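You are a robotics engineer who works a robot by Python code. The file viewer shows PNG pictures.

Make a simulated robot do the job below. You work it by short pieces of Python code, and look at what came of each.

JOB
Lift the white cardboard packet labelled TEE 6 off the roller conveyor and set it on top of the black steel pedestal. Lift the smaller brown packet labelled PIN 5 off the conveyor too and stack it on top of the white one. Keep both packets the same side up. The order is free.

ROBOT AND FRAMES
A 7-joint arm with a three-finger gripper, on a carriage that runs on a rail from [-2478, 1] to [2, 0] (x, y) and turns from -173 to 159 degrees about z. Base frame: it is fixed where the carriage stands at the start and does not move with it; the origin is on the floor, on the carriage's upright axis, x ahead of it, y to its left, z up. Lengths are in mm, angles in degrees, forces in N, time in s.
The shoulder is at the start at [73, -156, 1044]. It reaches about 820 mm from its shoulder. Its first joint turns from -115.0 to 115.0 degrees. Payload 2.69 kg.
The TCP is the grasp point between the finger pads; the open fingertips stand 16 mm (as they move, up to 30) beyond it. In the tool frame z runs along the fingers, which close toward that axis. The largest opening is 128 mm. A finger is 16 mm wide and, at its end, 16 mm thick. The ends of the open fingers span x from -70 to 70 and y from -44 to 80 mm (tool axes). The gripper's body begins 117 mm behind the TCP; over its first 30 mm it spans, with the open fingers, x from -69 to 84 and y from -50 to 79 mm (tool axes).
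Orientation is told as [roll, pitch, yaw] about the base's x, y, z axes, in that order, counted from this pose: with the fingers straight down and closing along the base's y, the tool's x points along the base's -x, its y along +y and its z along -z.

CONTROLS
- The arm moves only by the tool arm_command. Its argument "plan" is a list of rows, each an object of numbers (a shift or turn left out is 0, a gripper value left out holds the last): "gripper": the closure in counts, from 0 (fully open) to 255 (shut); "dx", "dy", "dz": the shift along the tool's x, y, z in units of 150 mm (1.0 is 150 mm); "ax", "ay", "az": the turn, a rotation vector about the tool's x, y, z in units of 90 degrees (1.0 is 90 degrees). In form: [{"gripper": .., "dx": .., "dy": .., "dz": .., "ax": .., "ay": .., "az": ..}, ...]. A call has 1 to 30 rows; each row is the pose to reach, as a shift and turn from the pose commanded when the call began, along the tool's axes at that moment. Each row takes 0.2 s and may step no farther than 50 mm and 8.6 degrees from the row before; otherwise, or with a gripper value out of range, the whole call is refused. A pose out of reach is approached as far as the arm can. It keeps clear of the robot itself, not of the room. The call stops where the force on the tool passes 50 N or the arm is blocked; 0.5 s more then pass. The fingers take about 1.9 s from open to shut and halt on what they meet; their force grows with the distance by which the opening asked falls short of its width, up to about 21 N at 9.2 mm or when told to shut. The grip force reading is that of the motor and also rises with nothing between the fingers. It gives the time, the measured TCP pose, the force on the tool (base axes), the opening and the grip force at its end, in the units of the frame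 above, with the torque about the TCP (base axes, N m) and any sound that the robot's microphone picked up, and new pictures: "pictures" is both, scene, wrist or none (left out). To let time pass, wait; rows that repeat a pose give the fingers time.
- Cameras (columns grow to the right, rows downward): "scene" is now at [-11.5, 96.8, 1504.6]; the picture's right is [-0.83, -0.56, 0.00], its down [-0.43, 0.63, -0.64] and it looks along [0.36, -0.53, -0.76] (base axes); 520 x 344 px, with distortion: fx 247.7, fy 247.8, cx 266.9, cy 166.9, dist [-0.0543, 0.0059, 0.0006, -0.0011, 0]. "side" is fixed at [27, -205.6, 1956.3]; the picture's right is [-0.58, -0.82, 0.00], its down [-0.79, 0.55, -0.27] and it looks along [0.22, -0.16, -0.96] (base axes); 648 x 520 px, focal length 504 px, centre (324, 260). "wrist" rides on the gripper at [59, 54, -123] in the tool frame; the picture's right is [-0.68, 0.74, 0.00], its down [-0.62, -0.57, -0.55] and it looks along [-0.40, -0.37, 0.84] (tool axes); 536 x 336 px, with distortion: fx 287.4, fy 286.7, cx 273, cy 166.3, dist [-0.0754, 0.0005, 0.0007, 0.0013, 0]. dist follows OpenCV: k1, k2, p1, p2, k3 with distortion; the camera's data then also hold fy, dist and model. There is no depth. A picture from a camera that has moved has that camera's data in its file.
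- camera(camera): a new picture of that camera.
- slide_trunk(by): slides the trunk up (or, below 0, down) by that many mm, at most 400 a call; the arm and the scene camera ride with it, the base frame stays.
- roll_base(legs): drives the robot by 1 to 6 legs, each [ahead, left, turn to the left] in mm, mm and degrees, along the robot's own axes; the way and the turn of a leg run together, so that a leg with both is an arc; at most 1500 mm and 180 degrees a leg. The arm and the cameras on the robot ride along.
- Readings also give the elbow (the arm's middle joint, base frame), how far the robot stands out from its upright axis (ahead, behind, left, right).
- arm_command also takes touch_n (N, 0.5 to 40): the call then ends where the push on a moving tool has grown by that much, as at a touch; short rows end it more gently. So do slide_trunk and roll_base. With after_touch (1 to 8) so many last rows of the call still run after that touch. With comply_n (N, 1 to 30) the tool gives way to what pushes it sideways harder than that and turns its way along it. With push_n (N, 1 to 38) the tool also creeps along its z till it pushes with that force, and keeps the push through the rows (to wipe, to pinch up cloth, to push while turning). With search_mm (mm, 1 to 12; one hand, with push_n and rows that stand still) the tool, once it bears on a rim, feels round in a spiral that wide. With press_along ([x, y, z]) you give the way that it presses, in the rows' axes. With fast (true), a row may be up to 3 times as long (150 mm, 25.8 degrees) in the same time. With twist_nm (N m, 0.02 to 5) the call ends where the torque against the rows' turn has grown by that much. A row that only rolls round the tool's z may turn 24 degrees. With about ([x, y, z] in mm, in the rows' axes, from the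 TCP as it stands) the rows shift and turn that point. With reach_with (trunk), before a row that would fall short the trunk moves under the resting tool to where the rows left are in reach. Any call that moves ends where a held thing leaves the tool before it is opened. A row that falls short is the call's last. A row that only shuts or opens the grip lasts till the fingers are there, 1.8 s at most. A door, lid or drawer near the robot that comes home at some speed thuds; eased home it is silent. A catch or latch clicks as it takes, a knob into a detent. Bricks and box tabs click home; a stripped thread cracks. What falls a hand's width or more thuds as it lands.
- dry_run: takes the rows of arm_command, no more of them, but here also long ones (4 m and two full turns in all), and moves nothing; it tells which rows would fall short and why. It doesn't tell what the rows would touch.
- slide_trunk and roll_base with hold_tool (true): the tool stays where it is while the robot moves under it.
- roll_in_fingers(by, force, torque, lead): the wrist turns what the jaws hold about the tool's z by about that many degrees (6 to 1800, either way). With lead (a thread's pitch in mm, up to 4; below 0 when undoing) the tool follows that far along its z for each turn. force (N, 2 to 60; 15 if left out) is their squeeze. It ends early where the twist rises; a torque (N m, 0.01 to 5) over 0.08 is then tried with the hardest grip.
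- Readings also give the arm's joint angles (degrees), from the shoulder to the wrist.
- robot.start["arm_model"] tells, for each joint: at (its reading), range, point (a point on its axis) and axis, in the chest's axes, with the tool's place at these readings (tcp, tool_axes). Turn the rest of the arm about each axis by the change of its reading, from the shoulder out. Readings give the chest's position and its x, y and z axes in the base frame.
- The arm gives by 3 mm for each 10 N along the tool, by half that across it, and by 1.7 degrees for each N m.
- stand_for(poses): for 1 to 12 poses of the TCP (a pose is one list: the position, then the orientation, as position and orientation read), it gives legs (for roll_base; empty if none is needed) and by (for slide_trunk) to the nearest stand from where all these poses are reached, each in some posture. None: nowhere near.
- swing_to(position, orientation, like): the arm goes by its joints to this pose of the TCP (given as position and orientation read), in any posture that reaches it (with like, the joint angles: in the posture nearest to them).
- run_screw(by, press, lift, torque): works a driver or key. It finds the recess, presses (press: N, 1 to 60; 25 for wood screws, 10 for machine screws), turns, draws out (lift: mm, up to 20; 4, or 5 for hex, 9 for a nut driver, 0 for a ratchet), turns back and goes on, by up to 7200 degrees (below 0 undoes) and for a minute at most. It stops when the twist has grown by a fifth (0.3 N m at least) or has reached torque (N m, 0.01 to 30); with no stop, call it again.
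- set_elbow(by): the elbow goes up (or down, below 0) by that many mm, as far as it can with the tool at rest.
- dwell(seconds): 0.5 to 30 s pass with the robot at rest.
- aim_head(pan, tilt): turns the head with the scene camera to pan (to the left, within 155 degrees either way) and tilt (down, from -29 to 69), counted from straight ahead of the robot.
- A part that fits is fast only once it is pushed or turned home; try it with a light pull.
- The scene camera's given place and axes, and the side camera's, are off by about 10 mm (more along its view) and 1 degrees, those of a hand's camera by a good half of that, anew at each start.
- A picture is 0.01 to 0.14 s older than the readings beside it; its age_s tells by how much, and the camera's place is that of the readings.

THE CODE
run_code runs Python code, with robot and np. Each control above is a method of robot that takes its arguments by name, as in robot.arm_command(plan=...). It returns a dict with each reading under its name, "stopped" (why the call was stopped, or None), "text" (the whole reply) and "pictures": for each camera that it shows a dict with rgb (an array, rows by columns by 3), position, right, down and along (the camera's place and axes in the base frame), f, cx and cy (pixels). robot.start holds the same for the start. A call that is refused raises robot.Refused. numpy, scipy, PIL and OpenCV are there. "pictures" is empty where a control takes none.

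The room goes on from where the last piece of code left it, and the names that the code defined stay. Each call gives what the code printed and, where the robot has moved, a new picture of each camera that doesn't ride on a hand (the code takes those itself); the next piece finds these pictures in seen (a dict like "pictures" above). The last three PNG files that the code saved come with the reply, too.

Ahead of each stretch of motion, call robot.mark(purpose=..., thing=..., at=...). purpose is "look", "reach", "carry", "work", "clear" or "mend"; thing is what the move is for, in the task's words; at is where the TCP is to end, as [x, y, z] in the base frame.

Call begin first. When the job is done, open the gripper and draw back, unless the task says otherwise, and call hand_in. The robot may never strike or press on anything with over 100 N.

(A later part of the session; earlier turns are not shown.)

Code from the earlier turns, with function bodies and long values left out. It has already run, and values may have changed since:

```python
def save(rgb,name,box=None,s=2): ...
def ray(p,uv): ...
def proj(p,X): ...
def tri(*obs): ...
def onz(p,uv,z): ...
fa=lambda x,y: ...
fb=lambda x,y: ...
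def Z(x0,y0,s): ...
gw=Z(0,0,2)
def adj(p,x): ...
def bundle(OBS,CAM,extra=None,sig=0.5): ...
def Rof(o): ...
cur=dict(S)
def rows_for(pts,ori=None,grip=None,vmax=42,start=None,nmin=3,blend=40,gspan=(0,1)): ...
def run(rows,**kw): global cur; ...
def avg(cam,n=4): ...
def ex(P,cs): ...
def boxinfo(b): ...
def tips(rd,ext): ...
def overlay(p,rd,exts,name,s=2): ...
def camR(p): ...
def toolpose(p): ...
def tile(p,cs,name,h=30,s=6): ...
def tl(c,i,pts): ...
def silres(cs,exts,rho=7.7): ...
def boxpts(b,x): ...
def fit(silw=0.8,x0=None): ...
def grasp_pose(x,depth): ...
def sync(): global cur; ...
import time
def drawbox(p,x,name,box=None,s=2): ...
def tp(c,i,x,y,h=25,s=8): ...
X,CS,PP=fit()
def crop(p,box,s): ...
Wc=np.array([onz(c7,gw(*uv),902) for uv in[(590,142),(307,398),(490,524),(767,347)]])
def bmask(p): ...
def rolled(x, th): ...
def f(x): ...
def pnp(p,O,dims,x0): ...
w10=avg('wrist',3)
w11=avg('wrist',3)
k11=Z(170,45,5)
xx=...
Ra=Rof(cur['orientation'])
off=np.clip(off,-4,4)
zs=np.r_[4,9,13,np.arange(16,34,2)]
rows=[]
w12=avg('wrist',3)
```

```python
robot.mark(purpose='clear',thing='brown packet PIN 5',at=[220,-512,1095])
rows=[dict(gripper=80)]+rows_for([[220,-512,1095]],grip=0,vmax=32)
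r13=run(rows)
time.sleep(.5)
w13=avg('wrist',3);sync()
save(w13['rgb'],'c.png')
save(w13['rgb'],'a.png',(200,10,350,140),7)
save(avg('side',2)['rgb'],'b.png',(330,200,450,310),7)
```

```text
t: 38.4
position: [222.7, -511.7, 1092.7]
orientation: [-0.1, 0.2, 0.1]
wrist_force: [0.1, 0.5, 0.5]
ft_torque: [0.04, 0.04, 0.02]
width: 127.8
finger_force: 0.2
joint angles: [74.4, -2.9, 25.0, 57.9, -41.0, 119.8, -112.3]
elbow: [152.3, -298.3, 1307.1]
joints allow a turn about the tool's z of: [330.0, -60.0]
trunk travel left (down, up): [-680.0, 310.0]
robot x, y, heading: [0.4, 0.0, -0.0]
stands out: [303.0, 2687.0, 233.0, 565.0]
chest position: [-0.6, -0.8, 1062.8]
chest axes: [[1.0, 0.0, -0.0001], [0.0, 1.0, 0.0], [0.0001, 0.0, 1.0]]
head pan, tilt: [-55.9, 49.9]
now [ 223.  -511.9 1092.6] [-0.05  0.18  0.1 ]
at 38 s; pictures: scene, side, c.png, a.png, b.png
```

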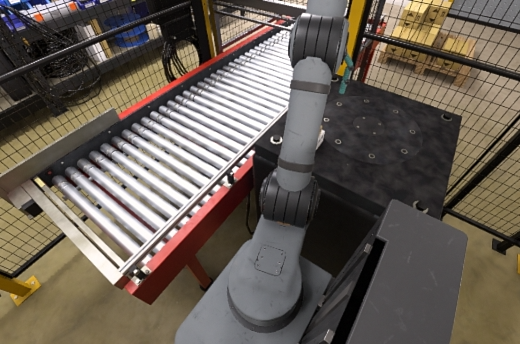

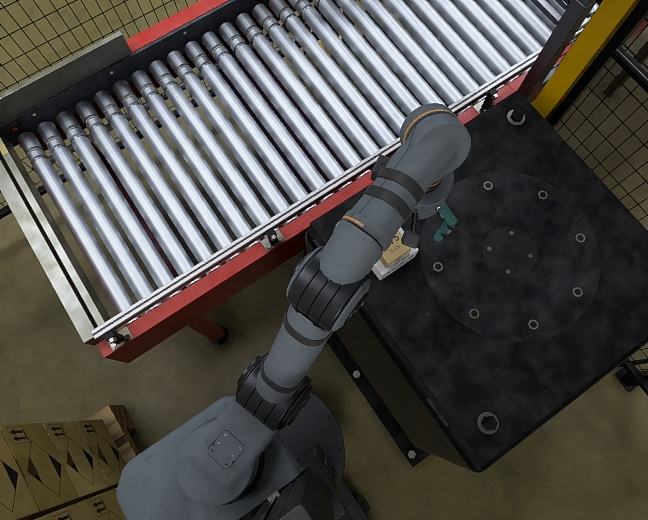

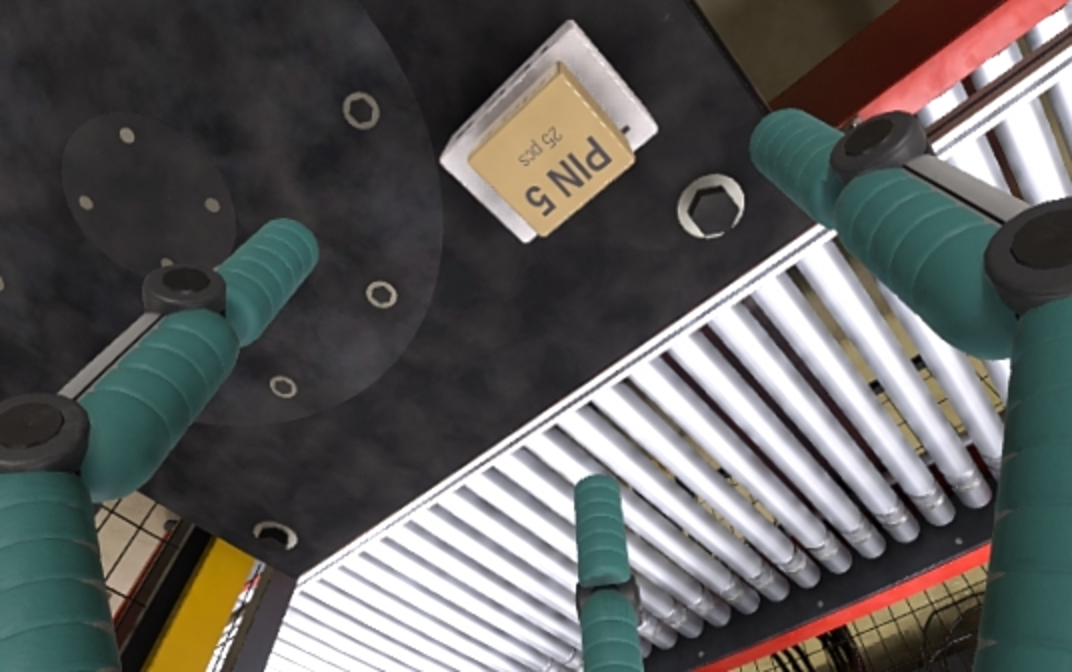

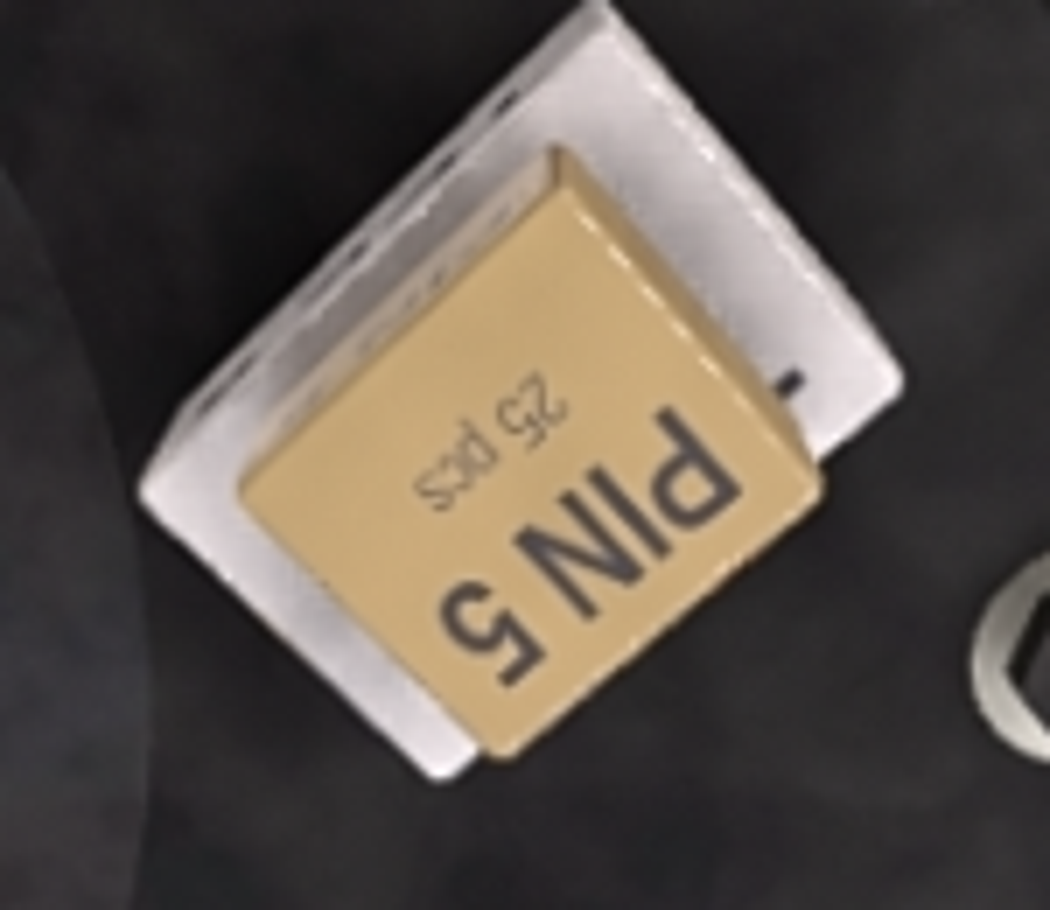

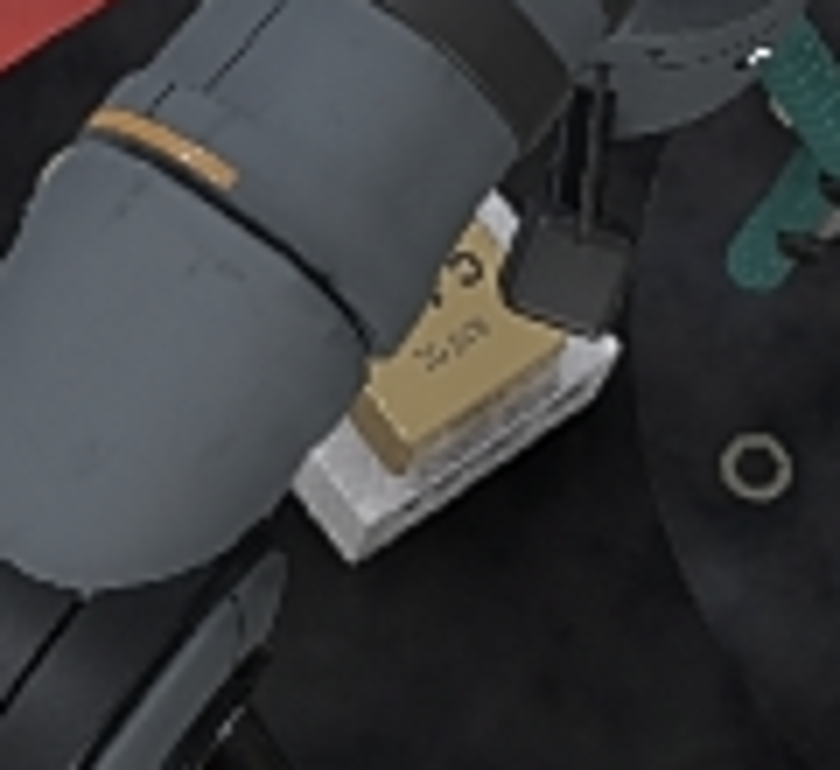

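```python
k=Z(200,10,7);c=adj(w13,X[12:18])
print(np.mean([onz(c,k(*u),939) for u in[(559,186),(232,494),(500,768),(830,490)]],axis=0))
print(np.mean([onz(c,k(*u),902) for u in[(604,25),(133,494),(438,788),(910,385)]],axis=0))
```

```text
[ 221.375 -510.925  939.   ]
[ 221.725 -514.175  902.   ]
at 38 s; pictures: none, as the robot has not moved
```

Request:
hand_in()

```text
Handed in.
```

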